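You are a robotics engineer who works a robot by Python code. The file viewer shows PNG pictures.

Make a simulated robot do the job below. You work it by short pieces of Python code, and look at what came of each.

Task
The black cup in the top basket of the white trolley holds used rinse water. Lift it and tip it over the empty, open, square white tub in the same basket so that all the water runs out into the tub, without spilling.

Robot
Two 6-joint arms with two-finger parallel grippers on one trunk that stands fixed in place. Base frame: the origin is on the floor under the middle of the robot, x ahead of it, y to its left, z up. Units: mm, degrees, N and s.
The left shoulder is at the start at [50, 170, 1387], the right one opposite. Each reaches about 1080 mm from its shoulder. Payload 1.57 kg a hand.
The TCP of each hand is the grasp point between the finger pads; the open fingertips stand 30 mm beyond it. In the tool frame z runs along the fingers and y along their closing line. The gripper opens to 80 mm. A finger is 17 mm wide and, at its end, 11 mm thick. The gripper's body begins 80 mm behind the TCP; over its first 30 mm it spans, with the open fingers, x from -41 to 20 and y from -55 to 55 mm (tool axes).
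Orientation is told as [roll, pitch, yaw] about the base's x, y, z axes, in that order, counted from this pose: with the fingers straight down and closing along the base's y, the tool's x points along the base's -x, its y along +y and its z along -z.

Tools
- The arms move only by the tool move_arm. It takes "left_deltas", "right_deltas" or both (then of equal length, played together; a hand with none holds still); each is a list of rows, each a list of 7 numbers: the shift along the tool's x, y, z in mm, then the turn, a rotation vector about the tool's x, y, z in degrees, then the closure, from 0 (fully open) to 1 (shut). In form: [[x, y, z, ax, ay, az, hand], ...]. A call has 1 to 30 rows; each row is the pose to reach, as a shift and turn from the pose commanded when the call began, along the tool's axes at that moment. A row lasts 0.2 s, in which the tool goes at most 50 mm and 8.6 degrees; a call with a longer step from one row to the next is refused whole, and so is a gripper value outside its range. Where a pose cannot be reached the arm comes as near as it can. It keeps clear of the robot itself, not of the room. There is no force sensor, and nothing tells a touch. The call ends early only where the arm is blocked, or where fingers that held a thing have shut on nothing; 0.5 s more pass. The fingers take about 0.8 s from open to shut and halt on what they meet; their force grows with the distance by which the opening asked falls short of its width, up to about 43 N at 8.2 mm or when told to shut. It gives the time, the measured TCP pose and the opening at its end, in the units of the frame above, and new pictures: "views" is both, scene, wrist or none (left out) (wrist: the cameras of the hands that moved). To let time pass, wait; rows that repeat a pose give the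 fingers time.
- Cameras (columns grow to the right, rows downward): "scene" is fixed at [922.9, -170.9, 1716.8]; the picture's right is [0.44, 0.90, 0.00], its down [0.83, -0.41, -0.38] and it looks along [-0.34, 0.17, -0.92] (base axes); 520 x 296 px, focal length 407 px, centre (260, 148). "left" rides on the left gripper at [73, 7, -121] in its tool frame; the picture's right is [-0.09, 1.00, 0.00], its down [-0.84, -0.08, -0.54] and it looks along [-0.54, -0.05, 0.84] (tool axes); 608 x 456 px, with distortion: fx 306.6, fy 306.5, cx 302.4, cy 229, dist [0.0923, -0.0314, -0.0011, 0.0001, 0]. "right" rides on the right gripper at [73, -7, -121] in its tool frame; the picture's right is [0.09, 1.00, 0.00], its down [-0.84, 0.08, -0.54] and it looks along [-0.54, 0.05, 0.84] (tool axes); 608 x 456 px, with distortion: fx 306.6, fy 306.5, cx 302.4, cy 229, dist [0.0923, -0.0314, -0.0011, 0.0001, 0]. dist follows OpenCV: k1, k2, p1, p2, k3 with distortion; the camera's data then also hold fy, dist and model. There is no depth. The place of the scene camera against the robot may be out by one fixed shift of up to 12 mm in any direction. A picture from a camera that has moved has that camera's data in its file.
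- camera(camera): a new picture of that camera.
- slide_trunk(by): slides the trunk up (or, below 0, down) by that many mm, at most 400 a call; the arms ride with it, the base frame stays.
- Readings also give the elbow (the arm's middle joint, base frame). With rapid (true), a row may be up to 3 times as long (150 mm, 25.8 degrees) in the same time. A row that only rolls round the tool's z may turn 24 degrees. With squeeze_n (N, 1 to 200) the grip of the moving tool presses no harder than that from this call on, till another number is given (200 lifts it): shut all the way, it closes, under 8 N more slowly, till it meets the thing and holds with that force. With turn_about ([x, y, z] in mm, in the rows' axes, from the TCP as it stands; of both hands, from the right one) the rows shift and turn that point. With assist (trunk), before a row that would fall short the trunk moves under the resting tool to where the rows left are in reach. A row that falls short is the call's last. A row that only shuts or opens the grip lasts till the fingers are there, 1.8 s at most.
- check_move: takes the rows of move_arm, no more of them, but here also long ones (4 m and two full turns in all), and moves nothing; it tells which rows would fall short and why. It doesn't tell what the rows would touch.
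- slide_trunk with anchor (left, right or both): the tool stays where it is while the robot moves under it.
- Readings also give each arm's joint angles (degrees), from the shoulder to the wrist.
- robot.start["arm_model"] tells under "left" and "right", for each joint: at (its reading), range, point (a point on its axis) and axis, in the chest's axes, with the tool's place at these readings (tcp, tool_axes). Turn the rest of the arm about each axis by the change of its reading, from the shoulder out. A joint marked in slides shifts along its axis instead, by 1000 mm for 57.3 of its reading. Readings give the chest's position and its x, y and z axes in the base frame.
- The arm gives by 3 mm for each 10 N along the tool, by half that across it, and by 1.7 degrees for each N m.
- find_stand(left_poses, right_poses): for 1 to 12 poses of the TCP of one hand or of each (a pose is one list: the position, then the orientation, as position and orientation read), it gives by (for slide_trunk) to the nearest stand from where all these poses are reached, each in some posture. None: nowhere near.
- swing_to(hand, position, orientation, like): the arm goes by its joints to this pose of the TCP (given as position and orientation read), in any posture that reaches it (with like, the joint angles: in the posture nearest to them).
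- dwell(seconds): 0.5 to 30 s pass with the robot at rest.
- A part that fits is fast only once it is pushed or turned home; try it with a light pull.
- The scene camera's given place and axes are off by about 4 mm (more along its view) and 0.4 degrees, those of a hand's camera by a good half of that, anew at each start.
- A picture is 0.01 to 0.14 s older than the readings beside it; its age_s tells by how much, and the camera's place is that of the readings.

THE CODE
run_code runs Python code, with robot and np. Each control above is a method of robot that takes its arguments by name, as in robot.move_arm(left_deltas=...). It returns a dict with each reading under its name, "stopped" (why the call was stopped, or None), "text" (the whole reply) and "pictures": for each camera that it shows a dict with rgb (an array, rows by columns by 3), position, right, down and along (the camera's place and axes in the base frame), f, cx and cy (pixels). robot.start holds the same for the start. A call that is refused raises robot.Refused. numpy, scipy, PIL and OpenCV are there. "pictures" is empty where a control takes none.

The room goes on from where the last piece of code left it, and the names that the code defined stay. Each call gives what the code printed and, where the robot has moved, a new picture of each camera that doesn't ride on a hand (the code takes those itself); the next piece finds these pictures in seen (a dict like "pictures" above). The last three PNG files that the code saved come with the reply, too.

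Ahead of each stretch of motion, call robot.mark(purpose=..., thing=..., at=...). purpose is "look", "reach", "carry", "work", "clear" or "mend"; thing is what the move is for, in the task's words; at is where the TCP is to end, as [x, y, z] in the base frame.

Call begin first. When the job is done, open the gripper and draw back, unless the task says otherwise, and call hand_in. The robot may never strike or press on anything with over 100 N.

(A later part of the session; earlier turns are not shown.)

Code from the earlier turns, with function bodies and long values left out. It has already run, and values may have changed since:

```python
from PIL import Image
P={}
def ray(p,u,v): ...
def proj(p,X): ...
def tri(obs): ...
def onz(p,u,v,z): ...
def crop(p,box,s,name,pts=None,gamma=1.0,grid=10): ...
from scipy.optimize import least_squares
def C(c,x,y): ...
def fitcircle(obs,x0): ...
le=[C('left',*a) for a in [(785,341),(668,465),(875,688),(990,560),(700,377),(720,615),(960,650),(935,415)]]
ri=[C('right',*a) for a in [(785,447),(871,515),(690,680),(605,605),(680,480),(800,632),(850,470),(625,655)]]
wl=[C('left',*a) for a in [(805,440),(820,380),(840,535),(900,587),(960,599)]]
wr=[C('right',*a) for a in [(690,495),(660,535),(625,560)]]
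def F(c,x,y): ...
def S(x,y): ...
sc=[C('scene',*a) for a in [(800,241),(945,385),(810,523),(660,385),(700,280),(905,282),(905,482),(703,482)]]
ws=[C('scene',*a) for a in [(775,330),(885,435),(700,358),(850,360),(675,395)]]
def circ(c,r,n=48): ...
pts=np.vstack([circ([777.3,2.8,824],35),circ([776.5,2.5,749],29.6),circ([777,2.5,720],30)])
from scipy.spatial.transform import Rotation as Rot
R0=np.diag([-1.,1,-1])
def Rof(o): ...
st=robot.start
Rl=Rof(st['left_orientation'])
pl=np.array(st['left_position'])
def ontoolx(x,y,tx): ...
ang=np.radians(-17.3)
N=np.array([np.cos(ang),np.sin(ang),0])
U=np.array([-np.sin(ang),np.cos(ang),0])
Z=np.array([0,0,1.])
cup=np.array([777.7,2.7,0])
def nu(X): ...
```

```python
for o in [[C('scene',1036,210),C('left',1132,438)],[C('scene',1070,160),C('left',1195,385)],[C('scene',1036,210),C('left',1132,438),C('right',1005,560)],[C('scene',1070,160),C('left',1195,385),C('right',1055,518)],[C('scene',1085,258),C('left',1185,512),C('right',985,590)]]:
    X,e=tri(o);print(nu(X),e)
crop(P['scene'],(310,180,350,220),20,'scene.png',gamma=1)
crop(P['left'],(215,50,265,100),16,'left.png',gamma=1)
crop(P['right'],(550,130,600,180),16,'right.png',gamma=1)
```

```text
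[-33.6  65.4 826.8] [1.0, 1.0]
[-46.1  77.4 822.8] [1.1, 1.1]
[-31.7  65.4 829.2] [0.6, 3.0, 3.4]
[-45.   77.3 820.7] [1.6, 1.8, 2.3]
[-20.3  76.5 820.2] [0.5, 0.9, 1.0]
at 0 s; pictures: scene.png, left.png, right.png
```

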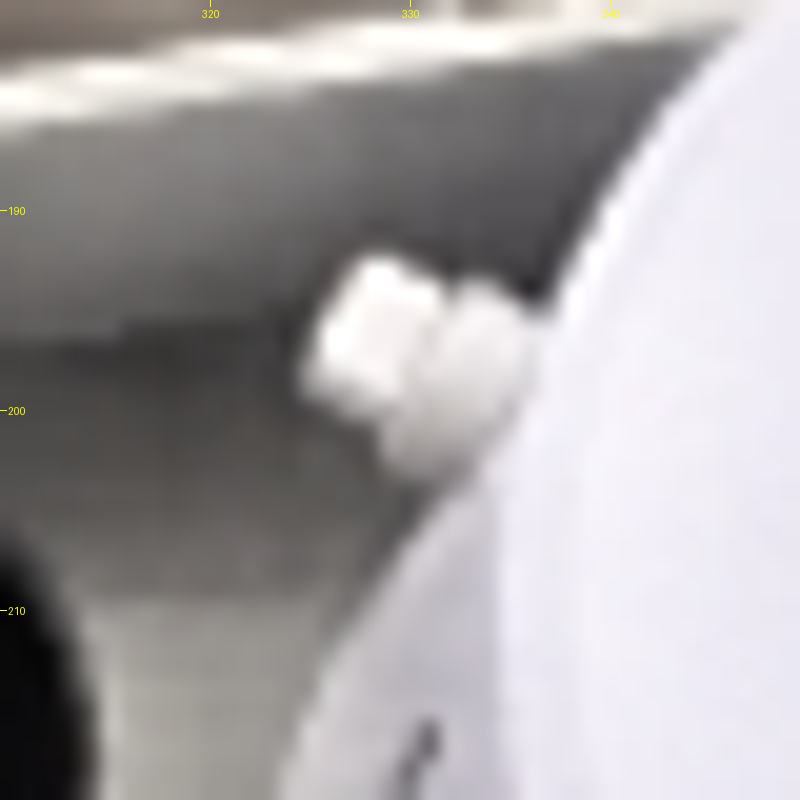

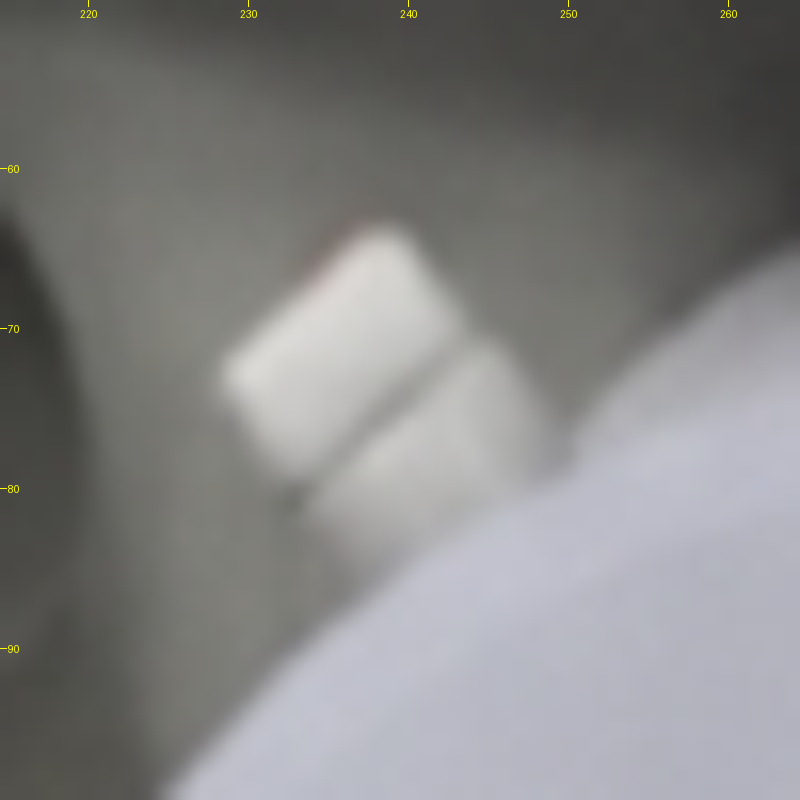

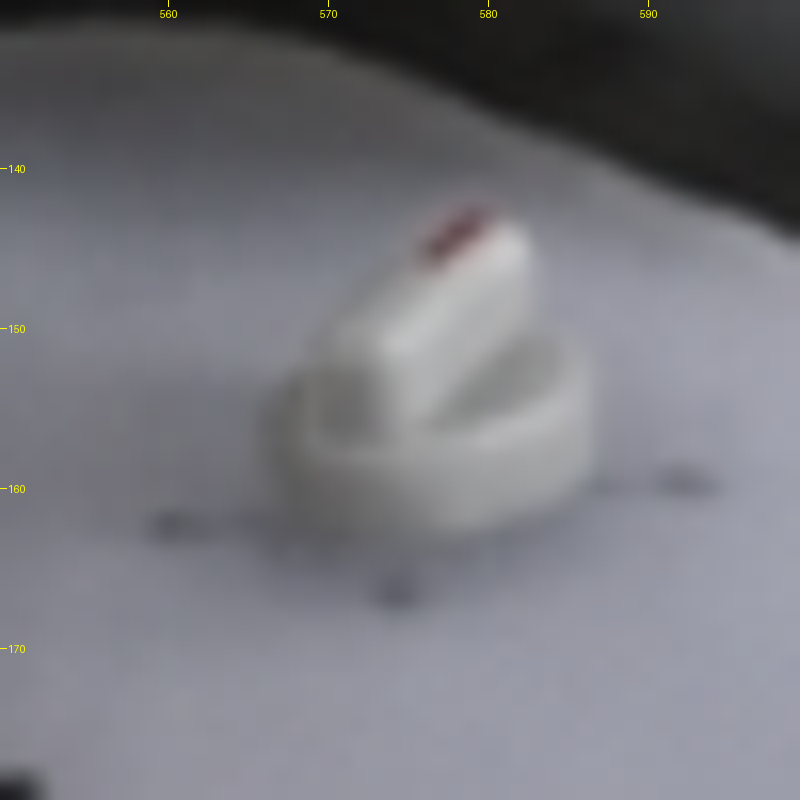

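```python
from scipy.spatial.transform import Slerp
L=220.
def Rh(head,pitch,roll=0):
    return Rof([0,-(90-pitch),head])@Rot.from_euler('z',roll,degrees=True).as_matrix()
cmd={'R':Rof([0,0,0]),'p':pl.copy()}
def W(p,R): return p-L*R[:,2]
def rows_of(poses,g):
    g=np.broadcast_to(g,len(poses))
    return [list(map(float,list(cmd['R'].T@(p-cmd['p']))+list(Rot.from_matrix(cmd['R'].T@R).as_rotvec(degrees=True))+[gi])) for (p,R),gi in zip(poses,g)]
def go(poses,g,**kw):
    r=robot.move_arm(left_deltas=rows_of(poses,g),**kw)
    cmd['p'],cmd['R']=poses[-1][0].copy(),poses[-1][1].copy()
    print(r['text']);print('cmd',cmd['p'].round(1),Rot.from_matrix(cmd['R']@R0).as_euler('xyz',degrees=True).round(1))
    return r
def ss(n):
    t=np.arange(1,n+1)/n;return t*t*(3-2*t)
HEAD=-22.3;TH=25
A=np.array([np.cos(np.radians(HEAD)),np.sin(np.radians(HEAD)),0]);Lat=np.cross(Z,A)
Rg=Rh(HEAD,TH);pg=np.array([777.7,2.7,795])-13*Rg[:,2];Wg=W(pg,Rg)
print(pg,Wg)
W0=W(cmd['p'],cmd['R']);W1=Wg-100*A;W1[2]=W0[2]
poses=[]
for s in ss(14):
    R=Rh(HEAD*s,90-70*s);w=W0+(W1-W0)*s;poses.append((w+L*R[:,2],R))
print(poses[-1][0],np.linalg.norm(W1[:2]-[50,170]))
print(robot.check_move(left_deltas=rows_of(poses,0.05))['text'])
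```

```text
[766.79917796   7.17075294 800.4940374 ] [582.32372803  82.82964883 893.47005499]
[ 681.0735601    42.32939112 1309.65556847] 442.5489113178973
every row is in reach
at 0 s; pictures: scene
```

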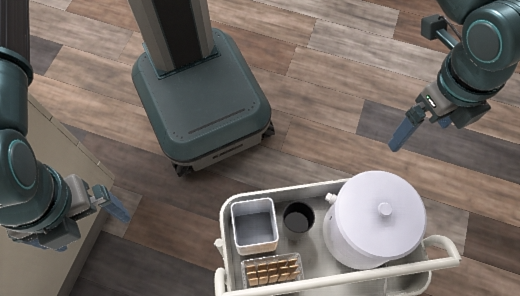

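```python
robot.mark(purpose='reach',thing='black cup',at=[767,7,800])
r=go(poses,0.05*ss(14))
r=robot.slide_trunk(by=-330);print(r['text'])
def pic(c): return robot.camera(camera=c)['pictures'][c]
L1=pic('left');R1=pic('right');r1=r
Image.fromarray(L1['rgb']).resize((1216,912),Image.BICUBIC).save('left.png')
Image.fromarray(R1['rgb']).resize((1216,912),Image.BICUBIC).save('right.png')
```

```text
time: 4.0
left_position: [680.1, 43.4, 1310.0]
left_orientation: [-0.1, -70.1, -22.2]
left_grip_width: 77.1
left_joint angles: [-6.4, 0.0, 0.1, 2.2, 37.2, -25.2, -40.0]
left_elbow: [388.4, 127.8, 1386.2]
right_position: [717.8, -322.5, 1165.4]
right_orientation: [0.1, 0.0, 0.0]
right_grip_width: 80.2
right_joint angles: [12.9, 0.0, 6.8, 9.5, 0.0, -90.0, -12.9]
right_elbow: [620.2, -300.5, 1388.3]
left joints allow a turn about the tool's z of: [130.0, -210.0]
trunk travel left (down, up): [-892.0, 78.0]
chest position: [1.0, -0.4, 1385.1]
chest axes: [[1.0, 0.0, -0.0012], [0.0, 1.0, 0.0003], [0.0012, -0.0003, 1.0]]
cmd [ 681.1   42.3 1309.7] [ -0.  -70.  -22.3]
time: 8.2
left_position: [679.7, 42.2, 981.5]
left_orientation: [-0.1, -70.0, -22.2]
left_grip_width: 77.1
left_joint angles: [-6.3, 0.0, 0.1, 2.2, 37.1, -25.3, -39.9]
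left_elbow: [388.8, 134.7, 1058.2]
right_position: [718.1, -322.2, 836.1]
right_orientation: [0.1, 0.0, 0.0]
right_grip_width: 80.2
right_joint angles: [12.9, 0.0, 6.8, 9.5, 0.0, -90.0, -12.9]
right_elbow: [617.1, -301.0, 1053.6]
trunk travel left (down, up): [-562.0, 408.0]
chest position: [2.1, -0.3, 1056.7]
chest axes: [[1.0, 0.0, -0.0012], [0.0, 1.0, 0.0003], [0.0012, -0.0003, 1.0]]
at 8 s; pictures: scene, left.png, right.png
```

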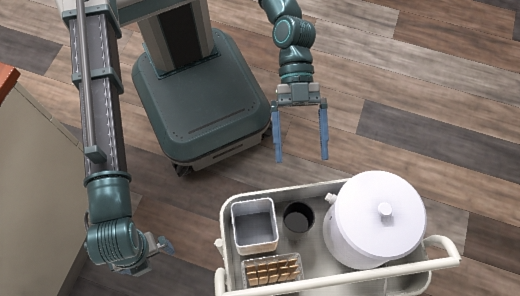

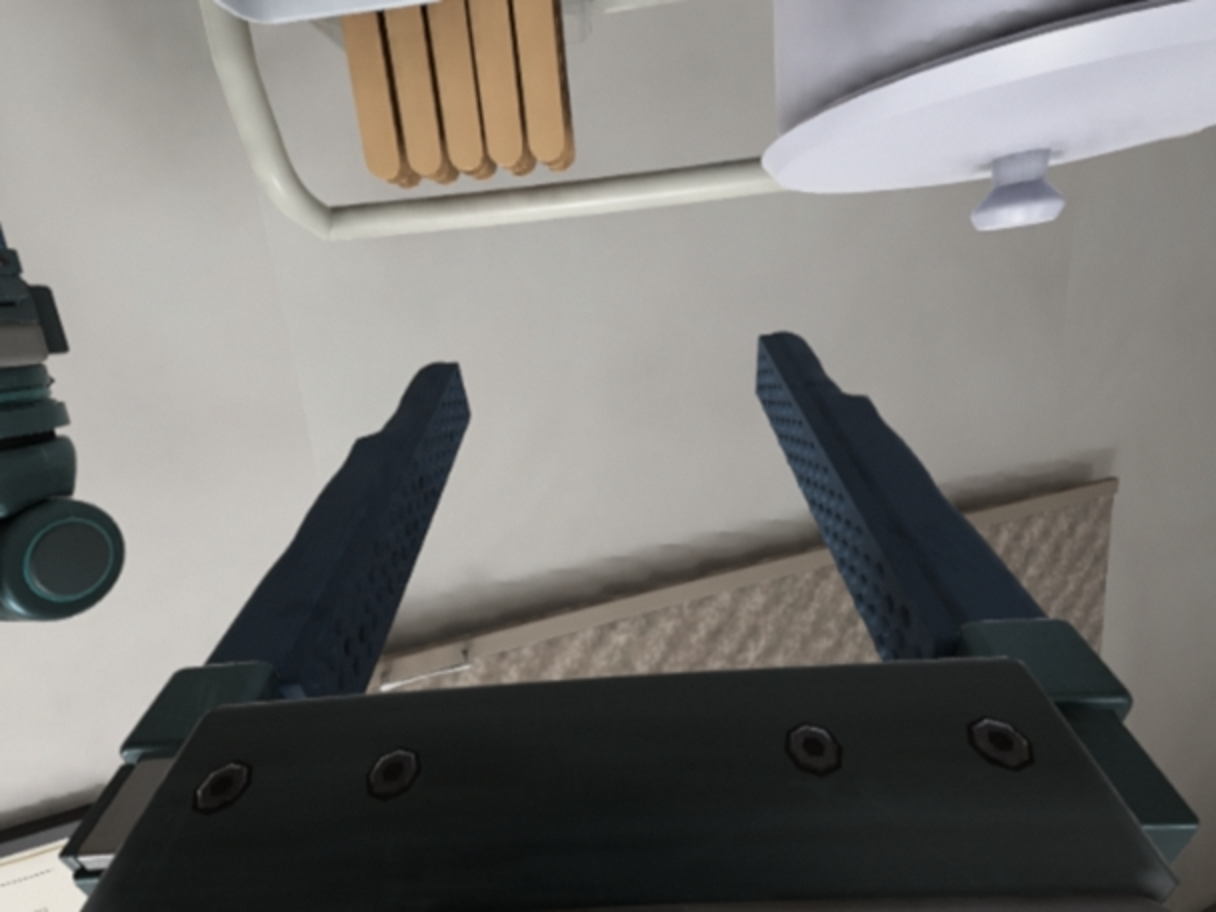

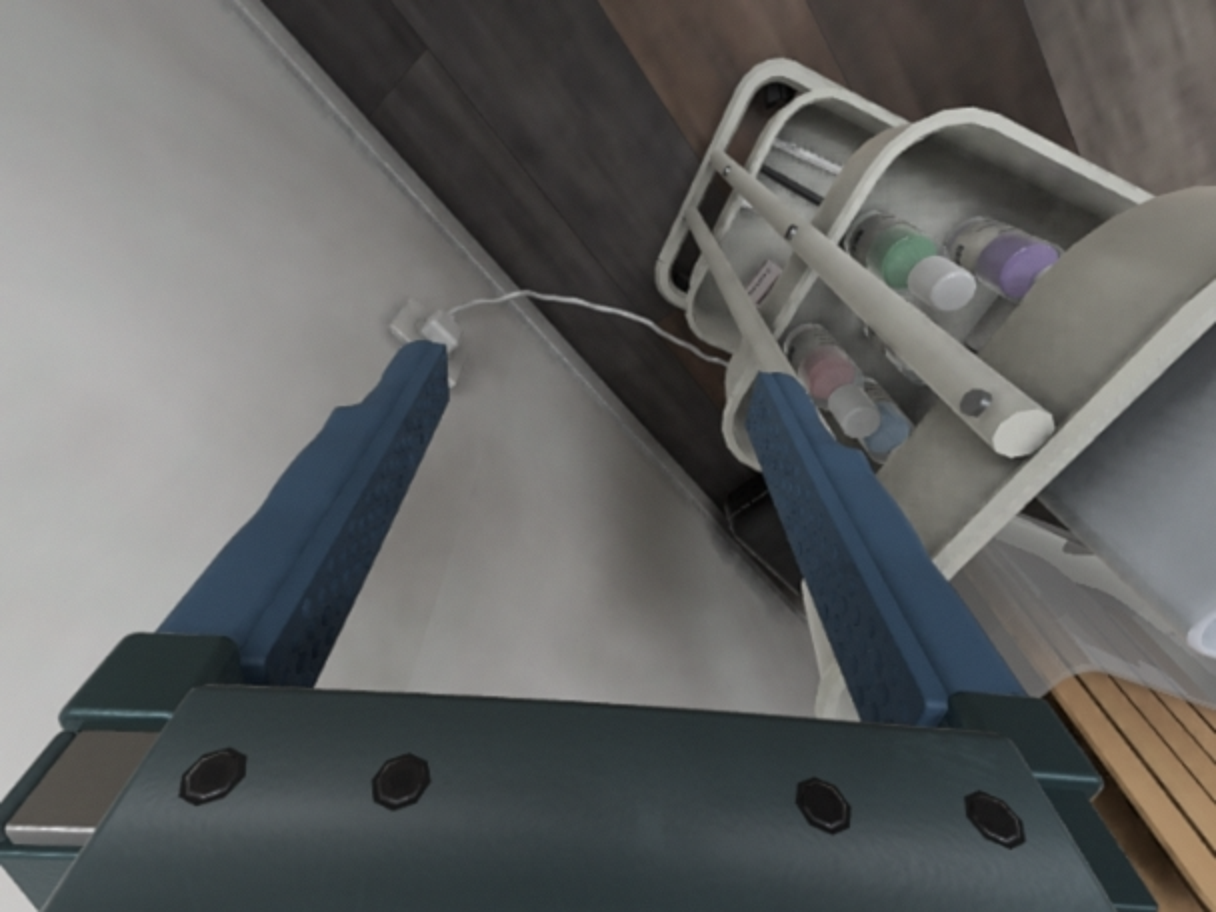

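```python
r2=robot.slide_trunk(by=-100);L2=pic('left')
r3=robot.slide_trunk(by=-62);L3=pic('left');print(r2['text']);print(r3['text'])
cmd['p'][2]-=492
Image.fromarray(L2['rgb']).resize((1216,912),Image.BICUBIC).save('l2.png')
Image.fromarray(L3['rgb']).resize((1216,912),Image.BICUBIC).save('l3.png')
```

```text
time: 9.8
left_position: [681.2, 43.0, 880.0]
left_orientation: [-0.1, -70.0, -22.2]
left_grip_width: 77.1
left_joint angles: [-6.3, 0.0, 0.1, 2.2, 37.2, -25.3, -40.0]
left_elbow: [387.2, 133.1, 959.9]
right_position: [717.0, -322.5, 735.4]
right_orientation: [0.1, 0.0, 0.0]
right_grip_width: 80.2
right_joint angles: [12.9, 0.0, 6.8, 9.5, 0.0, -90.0, -12.9]
right_elbow: [620.2, -303.7, 956.7]
trunk travel left (down, up): [-462.0, 508.0]
chest position: [0.2, -0.4, 956.0]
chest axes: [[1.0, 0.0, -0.0012], [0.0, 1.0, 0.0003], [0.0012, -0.0003, 1.0]]
time: 11.1
left_position: [679.6, 43.8, 817.9]
left_orientation: [-0.1, -70.1, -22.2]
left_grip_width: 77.1
left_joint angles: [-6.3, 0.0, 0.1, 2.1, 37.3, -25.2, -40.1]
left_elbow: [384.4, 133.0, 894.2]
right_position: [716.4, -322.7, 672.6]
right_orientation: [0.1, 0.0, 0.0]
right_grip_width: 80.2
right_joint angles: [12.9, 0.0, 6.8, 9.5, 0.0, -90.0, -12.9]
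right_elbow: [620.0, -299.8, 893.0]
trunk travel left (down, up): [-400.0, 570.0]
chest position: [0.8, -0.2, 894.5]
chest axes: [[1.0, 0.0, -0.0012], [0.0, 1.0, 0.0003], [0.0012, -0.0003, 1.0]]
at 11 s; pictures: scene, l2.png, l3.png
```

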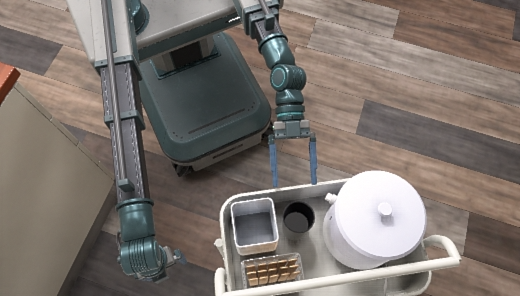

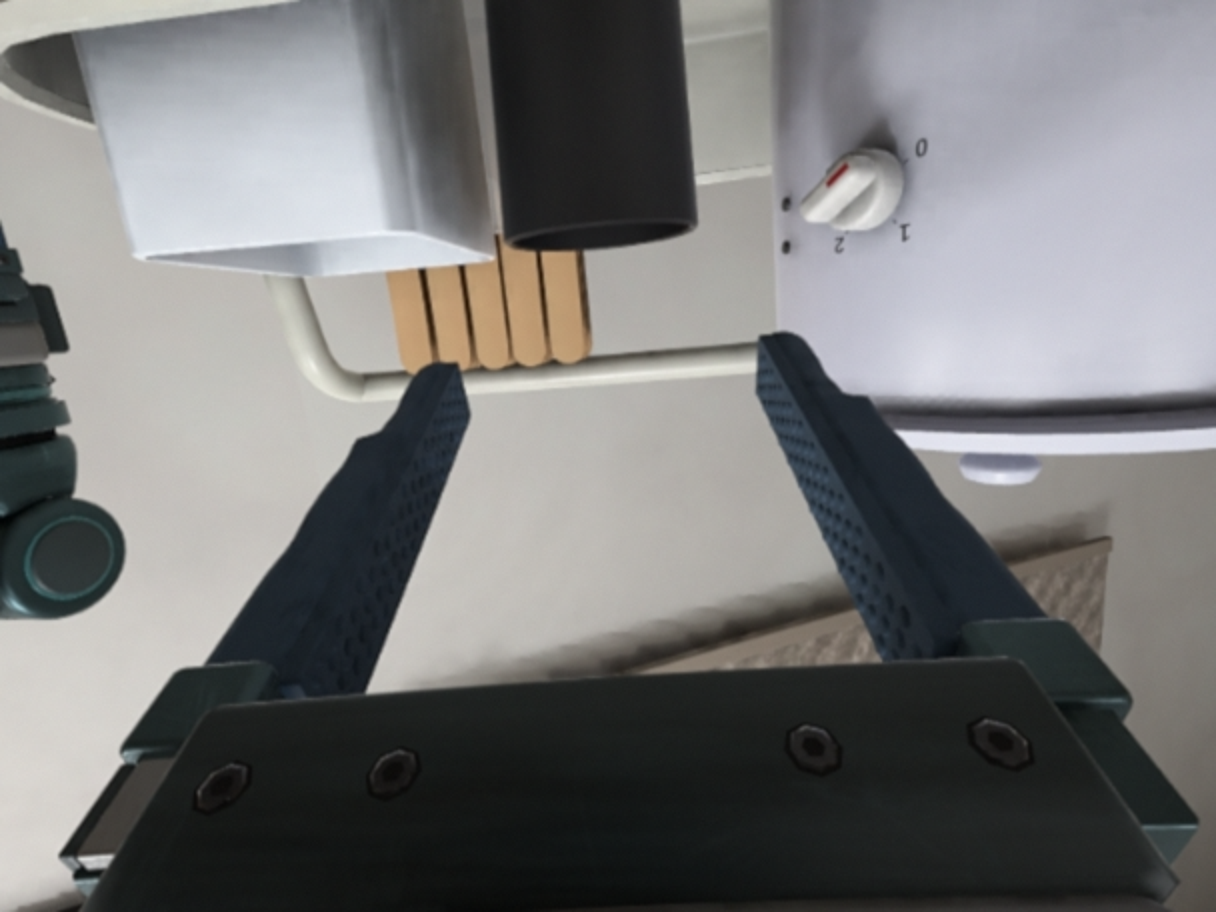

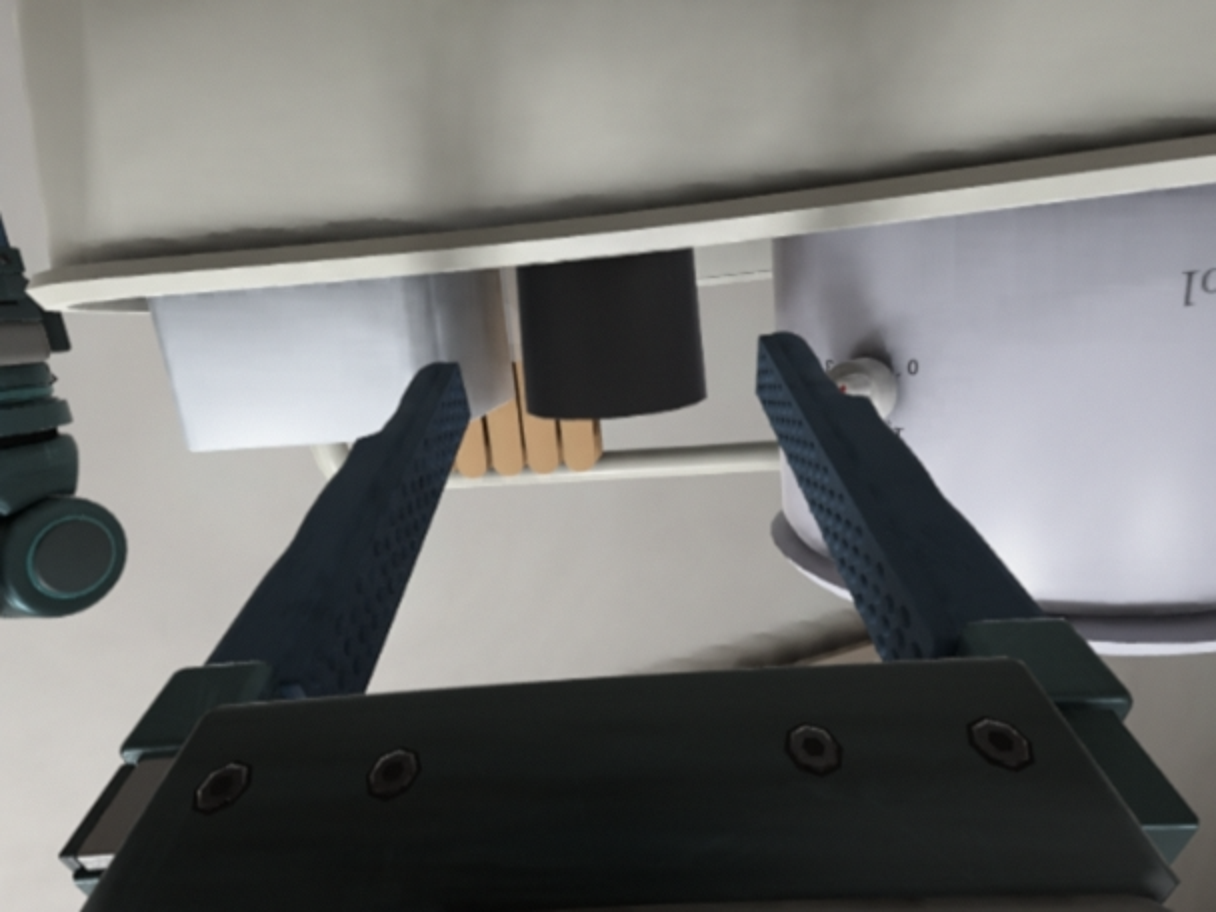

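```python
crop(L2,(160,0,460,230),5,'l2.png',gamma=.7,grid=20)
crop(L3,(160,100,460,260),5,'l3.png',gamma=.7,grid=20)
S3=dict(seen['scene']);S3['position']=P['scene']['position']
crop(S3,(225,125,345,255),9,'scene.png',gamma=.8)
for Lx,rx in [(L1,r1),(L2,r2),(L3,r3)]:
    Rr=Rof(rx['left_orientation']);print(Rr.T@(Lx['position']-np.array(rx['left_position'])),Rr.T@Lx['right'],Rr.T@Lx['along'])
```

```text
[  73.00889934    6.67623906 -121.36704021] [-0.09146698  0.99579371 -0.00129695] [-0.53977676 -0.04850499  0.84045818]
[  71.39758079    5.58398477 -123.66282615] [-9.23943625e-02  9.95693491e-01 -2.10707458e-04] [-0.53922261 -0.04989713  0.84069238]
[  71.06512231    5.74500913 -122.29044632] [-0.09175292  0.99578906 -0.00181384] [-0.53974885 -0.04815554  0.84038092]
at 11 s; pictures: l2.png, l3.png, scene.png
```

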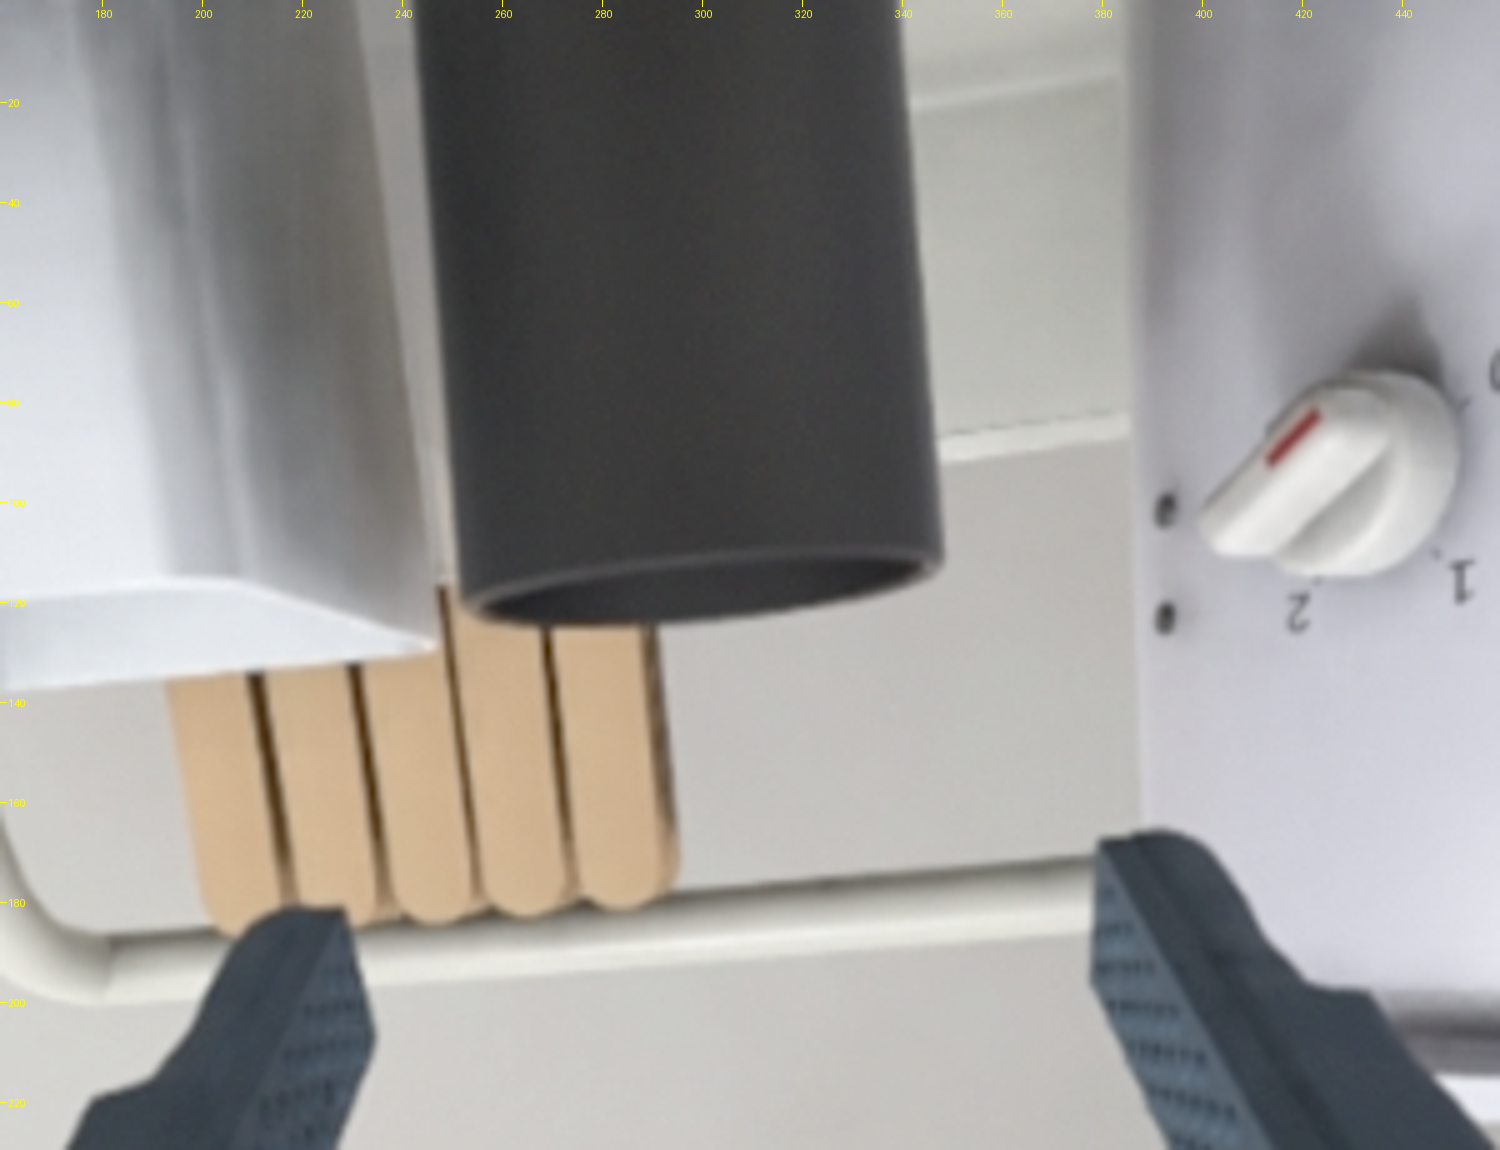

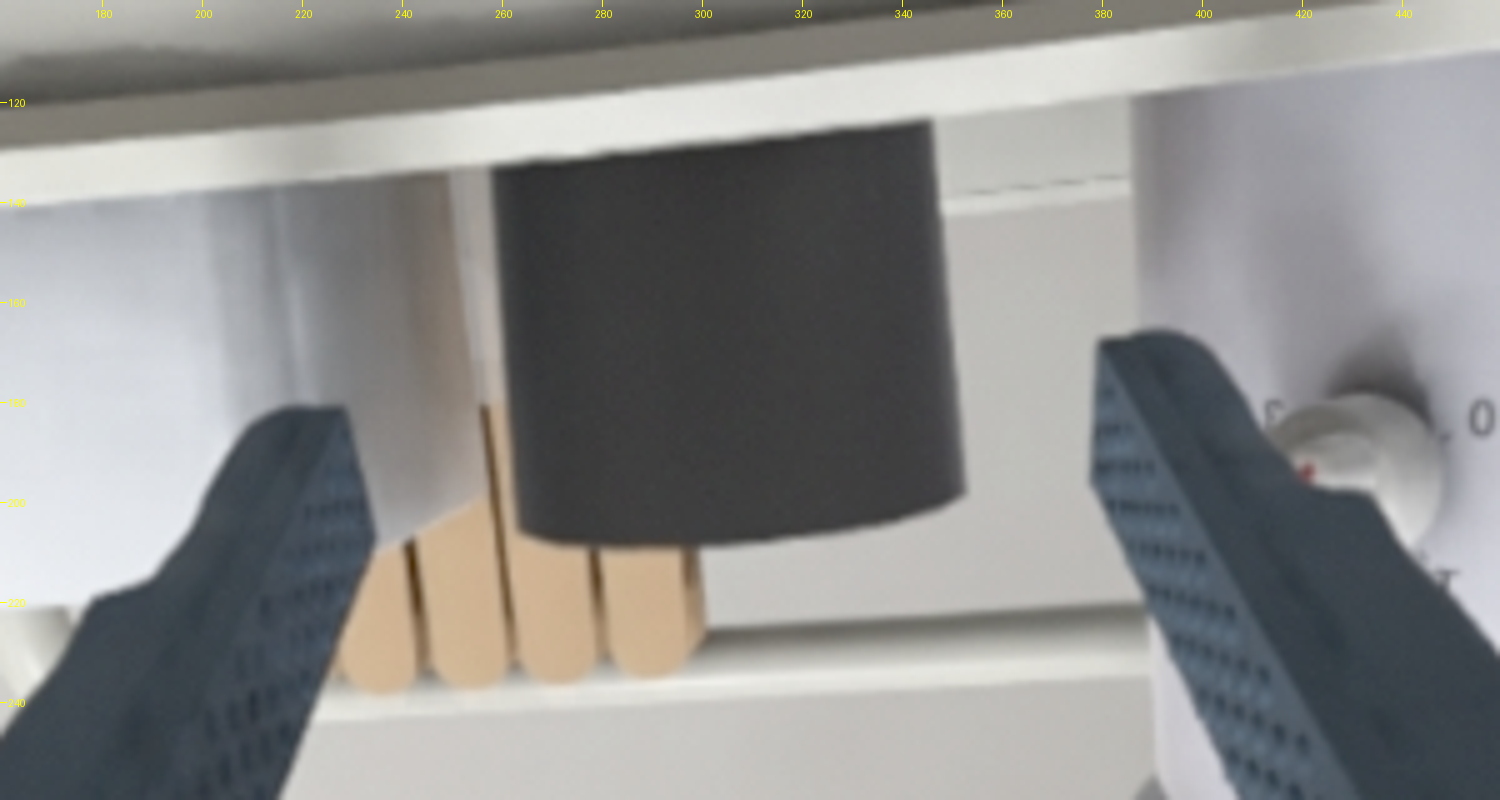

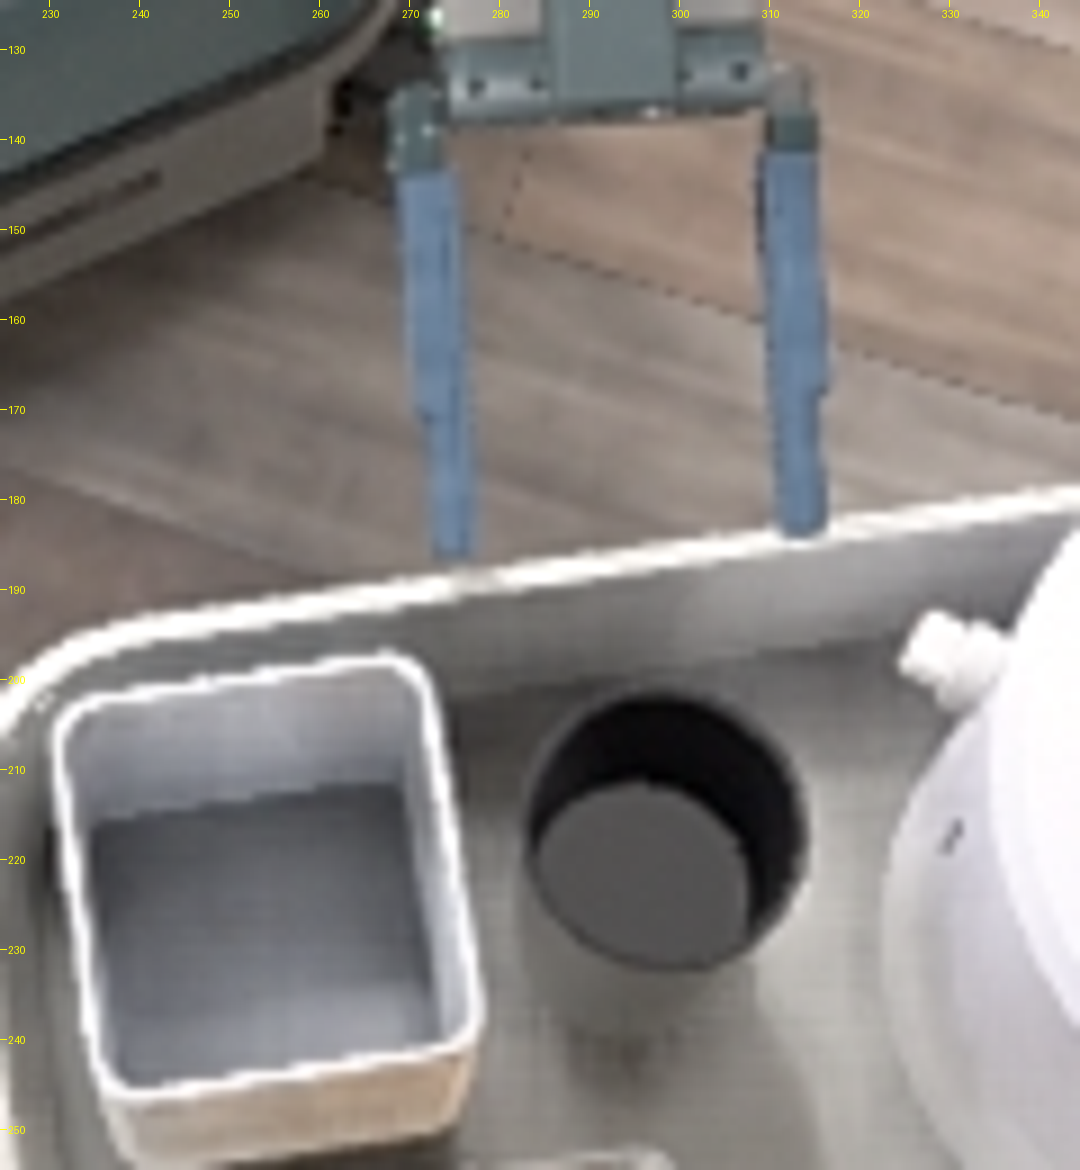

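```python
cr=np.array([-.0918,.9958,-.0008]);ca=np.array([-.5397,-.0493,.8404]);ca/=np.linalg.norm(ca);cr-=ca*(cr@ca);cr/=np.linalg.norm(cr);cd=np.cross(ca,cr)
def camat(p,R,q,rgb=None):
    Q=Rot.from_rotvec(q[3:6],degrees=True).as_matrix()
    c=dict(L3);c.update(position=p+R@(np.array([72.5,6.7,-121.5])+q[:3]),right=R@Q@cr,down=R@Q@cd,along=R@Q@ca)
    if rgb is not None:c['rgb']=rgb
    return c
def c2(x,y): return (x/5+160-.5,y/5-.5)
def c3(x,y): return (x/5+160-.5,y/5+100-.5)
uv=np.array([c3(345,407),c3(376,537),c3(1098,340),c3(1091,482),(255/3+59.5,565/3+149.5),(1243/3+59.5,502/3+149.5)])
def res(q):
    h=38.55+q[6];w=8.5+q[7];zb=-70+q[8]
    X=np.array([[w,-h,30],[-w,-h,30],[w,h,30],[-w,h,30],[w,-h-1.45,zb],[w,h+1.45,zb]])
    return np.r_[(proj(camat(np.zeros(3),np.eye(3),q),X)-uv).ravel()/.6,q[:3]/1.7,q[3:6]/.25,q[6]/.7,q[7]/.7,q[8]/5]
s=least_squares(res,np.zeros(9));q=s.x;print(q.round(2),s.fun.round(1))
C3=camat(cmd['p'],cmd['R'],q,L3['rgb']);C2=camat(cmd['p']+[0,0,62],cmd['R'],q,L2['rgb']);C0=camat(pl,Rof([0,0,0]),q,P['left']['rgb'])
def al(X): X=np.array(X)-cup; return np.round([X@A,X@Lat,X[2]],1)
o2=[c2(*a) for a in [(462,603),(944,555),(700,546),(600,557),(820,541),(600,627),(700,622),(850,599)]]
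o3=[c3(*a) for a in [(519,529),(966,490),(600,548),(740,546),(870,527)]]
o0=[(u,v) for _,u,v in le]; os_=[(u,v) for _,u,v in sc]
def res2(x,extra):
    Xs=circ(x[:3],x[3],1500);out=[]
    for c,o in [(C2,o2),(C3,o3)]+extra:
        pp=proj(c,Xs)
        out+=[np.min(np.linalg.norm(pp-np.array(a),axis=1)) for a in o]
    return out
for ex in [[],[(C0,o0)],[(C0,o0),(P['scene'],os_)]]:
    s=least_squares(res2,[777.7,2.7,824.5,35],args=(ex,),diff_step=None);print(s.x.round(1),al(s.x[:3]),np.round(s.fun,1))
print('tub far-left',[ (al(t[0]),t[1]) for t in [tri([(C2,*c2(438,650)),(C3,*c3(488,495))])]])
print('knob',[ (al(t[0]),t[1]) for t in [tri([(C2,*c2(1316,413)),(C3,*c3(1308,468))])]])
print('scene tips',al(onz(S3,455/9+224.5,558/9+124.5,815.5)),al(onz(S3,803/9+224.5,535/9+124.5,815.5)),'exp',al(cmd['p']+cmd['R']@[-8.5,0,30]))
def onplane(c,u,v,nrm,val):
    o,d=ray(c,u,v);return o+d*(val-(o-cup)@nrm)/(d@nrm)
print('basket top',[nu(onplane(C3,*c3(*a),N,-86)) for a in [(300,186),(700,144),(1100,100)]])
print('cup sides',[al(onplane(C3,*c3(*a),A,-5)) for a in [(493,170),(933,122),(505,350),(950,310),(519,525),(966,488)]])
print('tub far edge',[al(onplane(C3,*c3(*a),N,37)) for a in [(447,175),(470,340),(488,490)]],[al(onplane(C2,*c2(*a),N,37)) for a in [(360,30),(405,380),(438,645)]])
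print('tub near edge',[al(onplane(C2,*c2(*a),N,-43)) for a in [(262,588)]])
```

```text
[-1.75 -1.86  0.4  -0.19  0.13 -0.09  0.93 -0.44  1.56] [-0.2 -0.5  0.4  0.8  0.4 -0.2  0.3 -0.6  0.   0.2 -0.5  0.2 -1.  -1.1
  0.2 -0.7  0.5 -0.3  1.3 -0.6  0.3]
[774.8   3.3 824.3  35.3] [-2.900e+00 -6.000e-01  8.243e+02] [0.  0.4 0.7 1.  0.2 0.8 0.9 0.5 0.5 0.1 0.4 0.3 0.2]
[775.7   3.1 824.2  35.1] [-2.000e+00 -4.000e-01  8.242e+02] [0.9 0.2 0.9 1.1 0.4 0.9 1.  0.5 0.2 0.1 0.1 0.7 0.2 0.5 0.9 0.2 0.3 0.6
 0.1 0.  0.1]
[776.2   3.  824.1  35.2] [-1.500e+00 -3.000e-01  8.241e+02] [0.9 0.2 0.9 1.2 0.4 0.8 0.9 0.5 0.2 0.1 0.2 0.8 0.3 0.2 0.9 0.7 0.4 0.4
 0.2 0.4 0.2 0.6 0.5 0.7 0.4 0.8 0.3 0.7 0.4]
tub far-left [(array([ 46.7, -49.6, 824.2]), [0.6, 0.6])]
knob [(array([-49.9,  70.2, 818.9]), [0.0, 0.0])]
scene tips [-75.7 -45.7 815.5] [-76.1  44.1 815.5] exp [-73.3  -0.  815.4]
basket top [array([-86. , -32.3, 778.1]), array([-86. ,   7.9, 777.7]), array([-86. ,  45.4, 777.8])]
cup sides [array([ -5. , -32.6, 771. ]), array([ -5. ,  32.1, 770.2]), array([ -5. , -34. , 796.8]), array([ -5. ,  33.3, 796.8]), array([ -5. , -35.1, 823.5]), array([ -5. ,  34.5, 823.6])]
tub far edge [array([ 41.4, -48.2, 767. ]), array([ 41.3, -47.7, 795.4]), array([ 41.3, -47.8, 822.6])] [array([ 41.4, -48.8, 732.9]), array([ 41.4, -48.9, 782.2]), array([ 41.4, -49.1, 823.9])]
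tub near edge [array([-38.4, -54.9, 824.2])]
at 11 s; pictures: none, as the robot has not moved
```

```python
W0=W(cmd['p'],cmd['R']);W1=Wg-0.5*A+1.5*Lat;W1[2]=W0[2]
poses=[]
for s in ss(9):
    R=Rh(HEAD,20+5*s);w=W0+(W1-W0)*s+Lat*1.5*(min(1,3*s)-s);poses.append((w+L*R[:,2],R))
print(robot.check_move(left_deltas=rows_of(poses,0.05))['text'])
robot.mark(purpose='reach',thing='black cup',at=[float(x) for x in poses[-1][0].round()])
r4=go(poses,0.05)
L4=pic('left');S4=dict(pic('scene'));S4['position']=P['scene']['position']
crop(L4,(60,60,560,400),3,'left.png',gamma=.7,grid=20)
crop(S4,(225,150,345,265),9,'scene.png',gamma=.8)
```

```text
every row is in reach
time: 13.4
left_position: [765.4, 8.4, 801.6]
left_orientation: [0.6, -65.2, -22.7]
left_grip_width: 77.1
left_joint angles: [-9.2, 0.0, 2.9, 4.9, 25.9, -27.6, -29.0]
left_elbow: [480.9, 100.1, 898.5]
right_position: [716.4, -322.8, 672.5]
right_orientation: [0.1, 0.0, 0.0]
right_grip_width: 80.2
right_joint angles: [12.9, 0.0, 6.8, 9.5, 0.0, -90.0, -12.9]
right_elbow: [620.0, -299.8, 893.0]
left joints allow a turn about the tool's z of: [140.0, -200.0]
trunk travel left (down, up): [-400.0, 570.0]
chest position: [0.9, -0.2, 894.5]
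chest axes: [[1.0, 0.0, -0.0014], [0.0, 1.0, 0.0004], [0.0014, -0.0004, 1.0]]
cmd [766.9   8.7 799.9] [  0.  -65.  -22.3]
at 13 s; pictures: scene, left.png, scene.png
```

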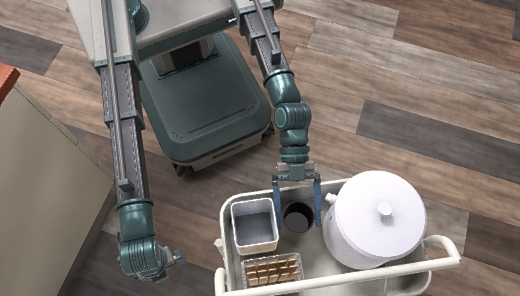

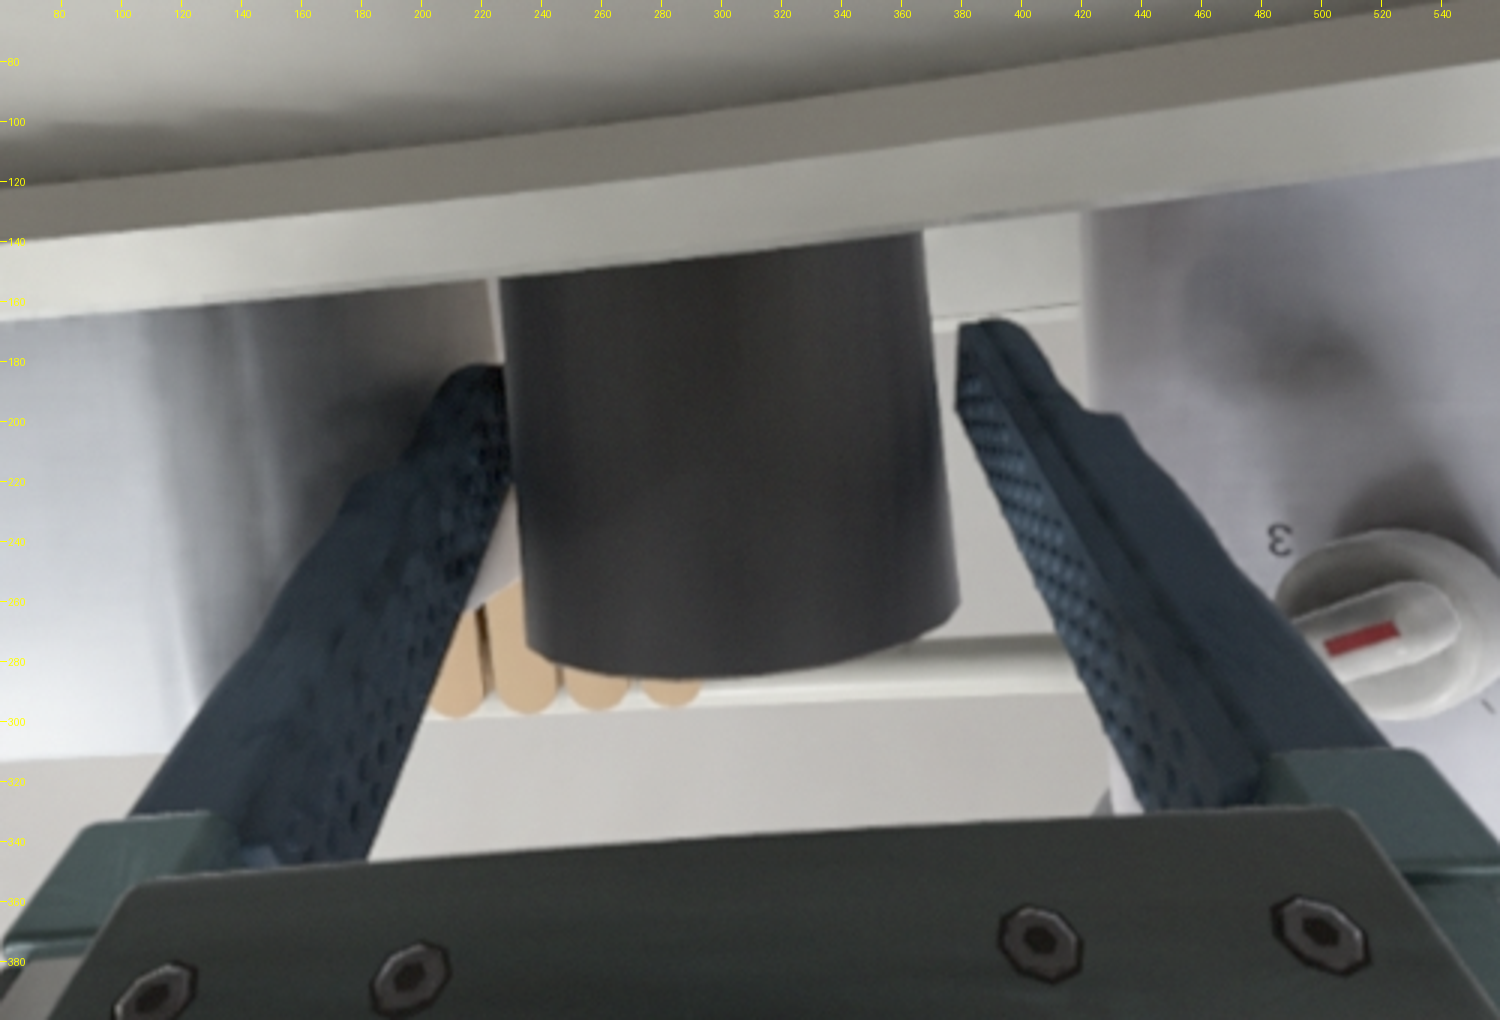

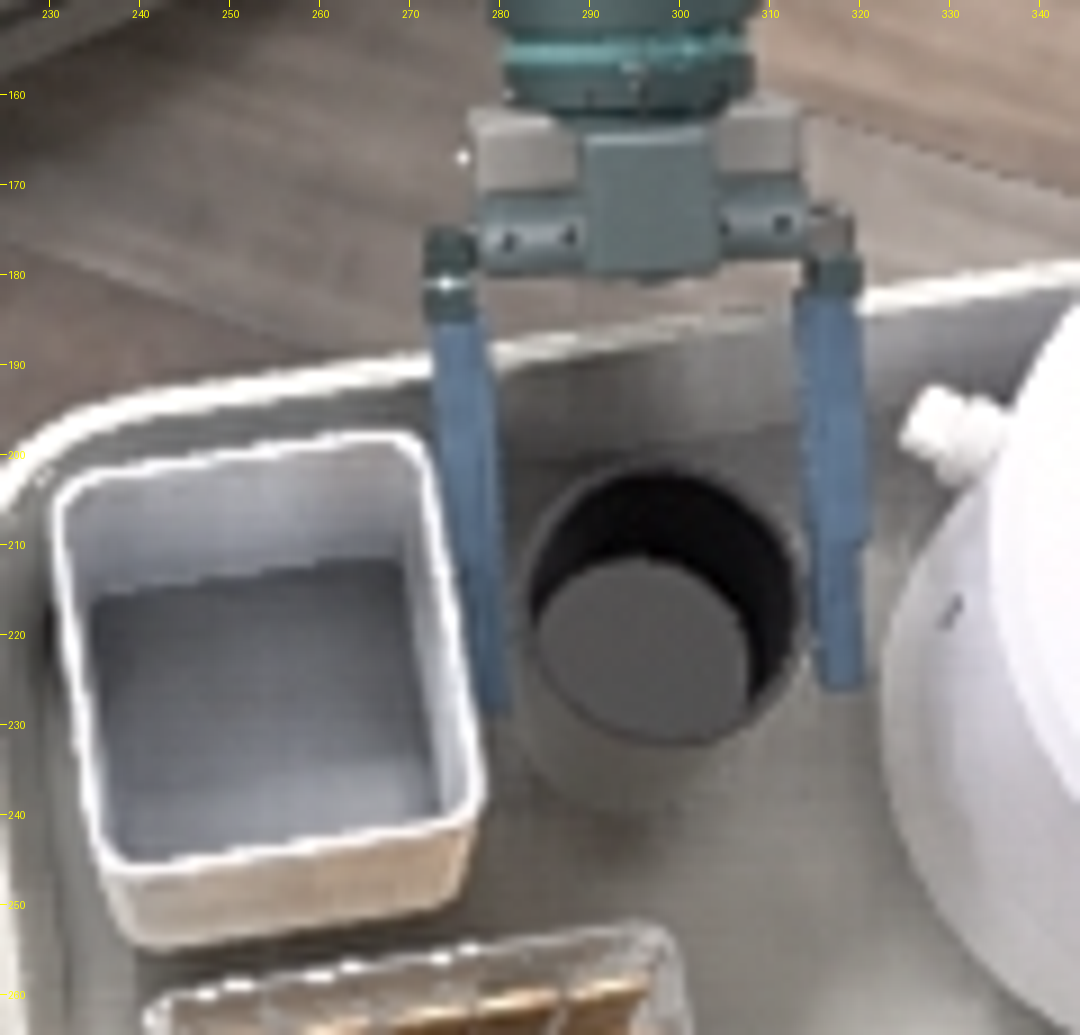

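```python
def c4(x,y): return (x/3+59.5,y/3+59.5)
C4=camat(cmd['p'],cmd['R'],q,L4['rgb'])
sides=[al(onplane(C4,*c4(*a),A,-8)) for a in [(499,280),(922,235),(527,640),(959,598)]];print(sides)
lc=np.mean([s[1] for s in sides]);print('cup lateral',lc)
dl=float(np.clip(lc-.2-1.5,-2.5,0))
p=cmd['p']+dl*Lat+1.0*A
robot.mark(purpose='reach',thing='black cup',at=[float(x) for x in p.round()])
r5=go([(cmd['p']+(p-cmd['p'])*s,cmd['R']) for s in (0.1,.6,1,1,1)],1.0,squeeze_n=28)
L5=pic('left');S5=dict(pic('scene'));S5['position']=P['scene']['position']
crop(L5,(60,60,560,400),3,'left.png',gamma=.7,grid=20)
crop(S5,(225,150,345,265),9,'scene.png',gamma=.8)
```

```text
[array([ -8. , -32.3, 768.3]), array([ -8. ,  31.9, 767.4]), array([ -8. , -34.6, 824.9]), array([ -8. ,  34.7, 823.2])]
cup lateral -0.07499999999999929
time: 15.1
left_position: [767.0, 8.2, 801.1]
left_orientation: [0.1, -65.1, -22.2]
left_grip_width: 69.0
left_joint angles: [-9.3, 0.0, 2.9, 4.9, 25.8, -27.8, -28.7]
left_elbow: [479.6, 99.4, 894.1]
right_position: [716.5, -322.8, 672.4]
right_orientation: [0.1, 0.0, 0.0]
right_grip_width: 80.2
right_joint angles: [12.9, 0.0, 6.8, 9.5, 0.0, -90.0, -12.9]
right_elbow: [620.0, -299.8, 893.0]
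left joints allow a turn about the tool's z of: [140.0, -200.0]
trunk travel left (down, up): [-400.0, 570.0]
chest position: [1.0, -0.2, 894.5]
chest axes: [[1.0, 0.0, -0.0015], [0.0, 1.0, 0.0004], [0.0015, -0.0004, 1.0]]
cmd [767.2   6.7 799.9] [  0.  -65.  -22.3]
at 15 s; pictures: scene, left.png, scene.png
```

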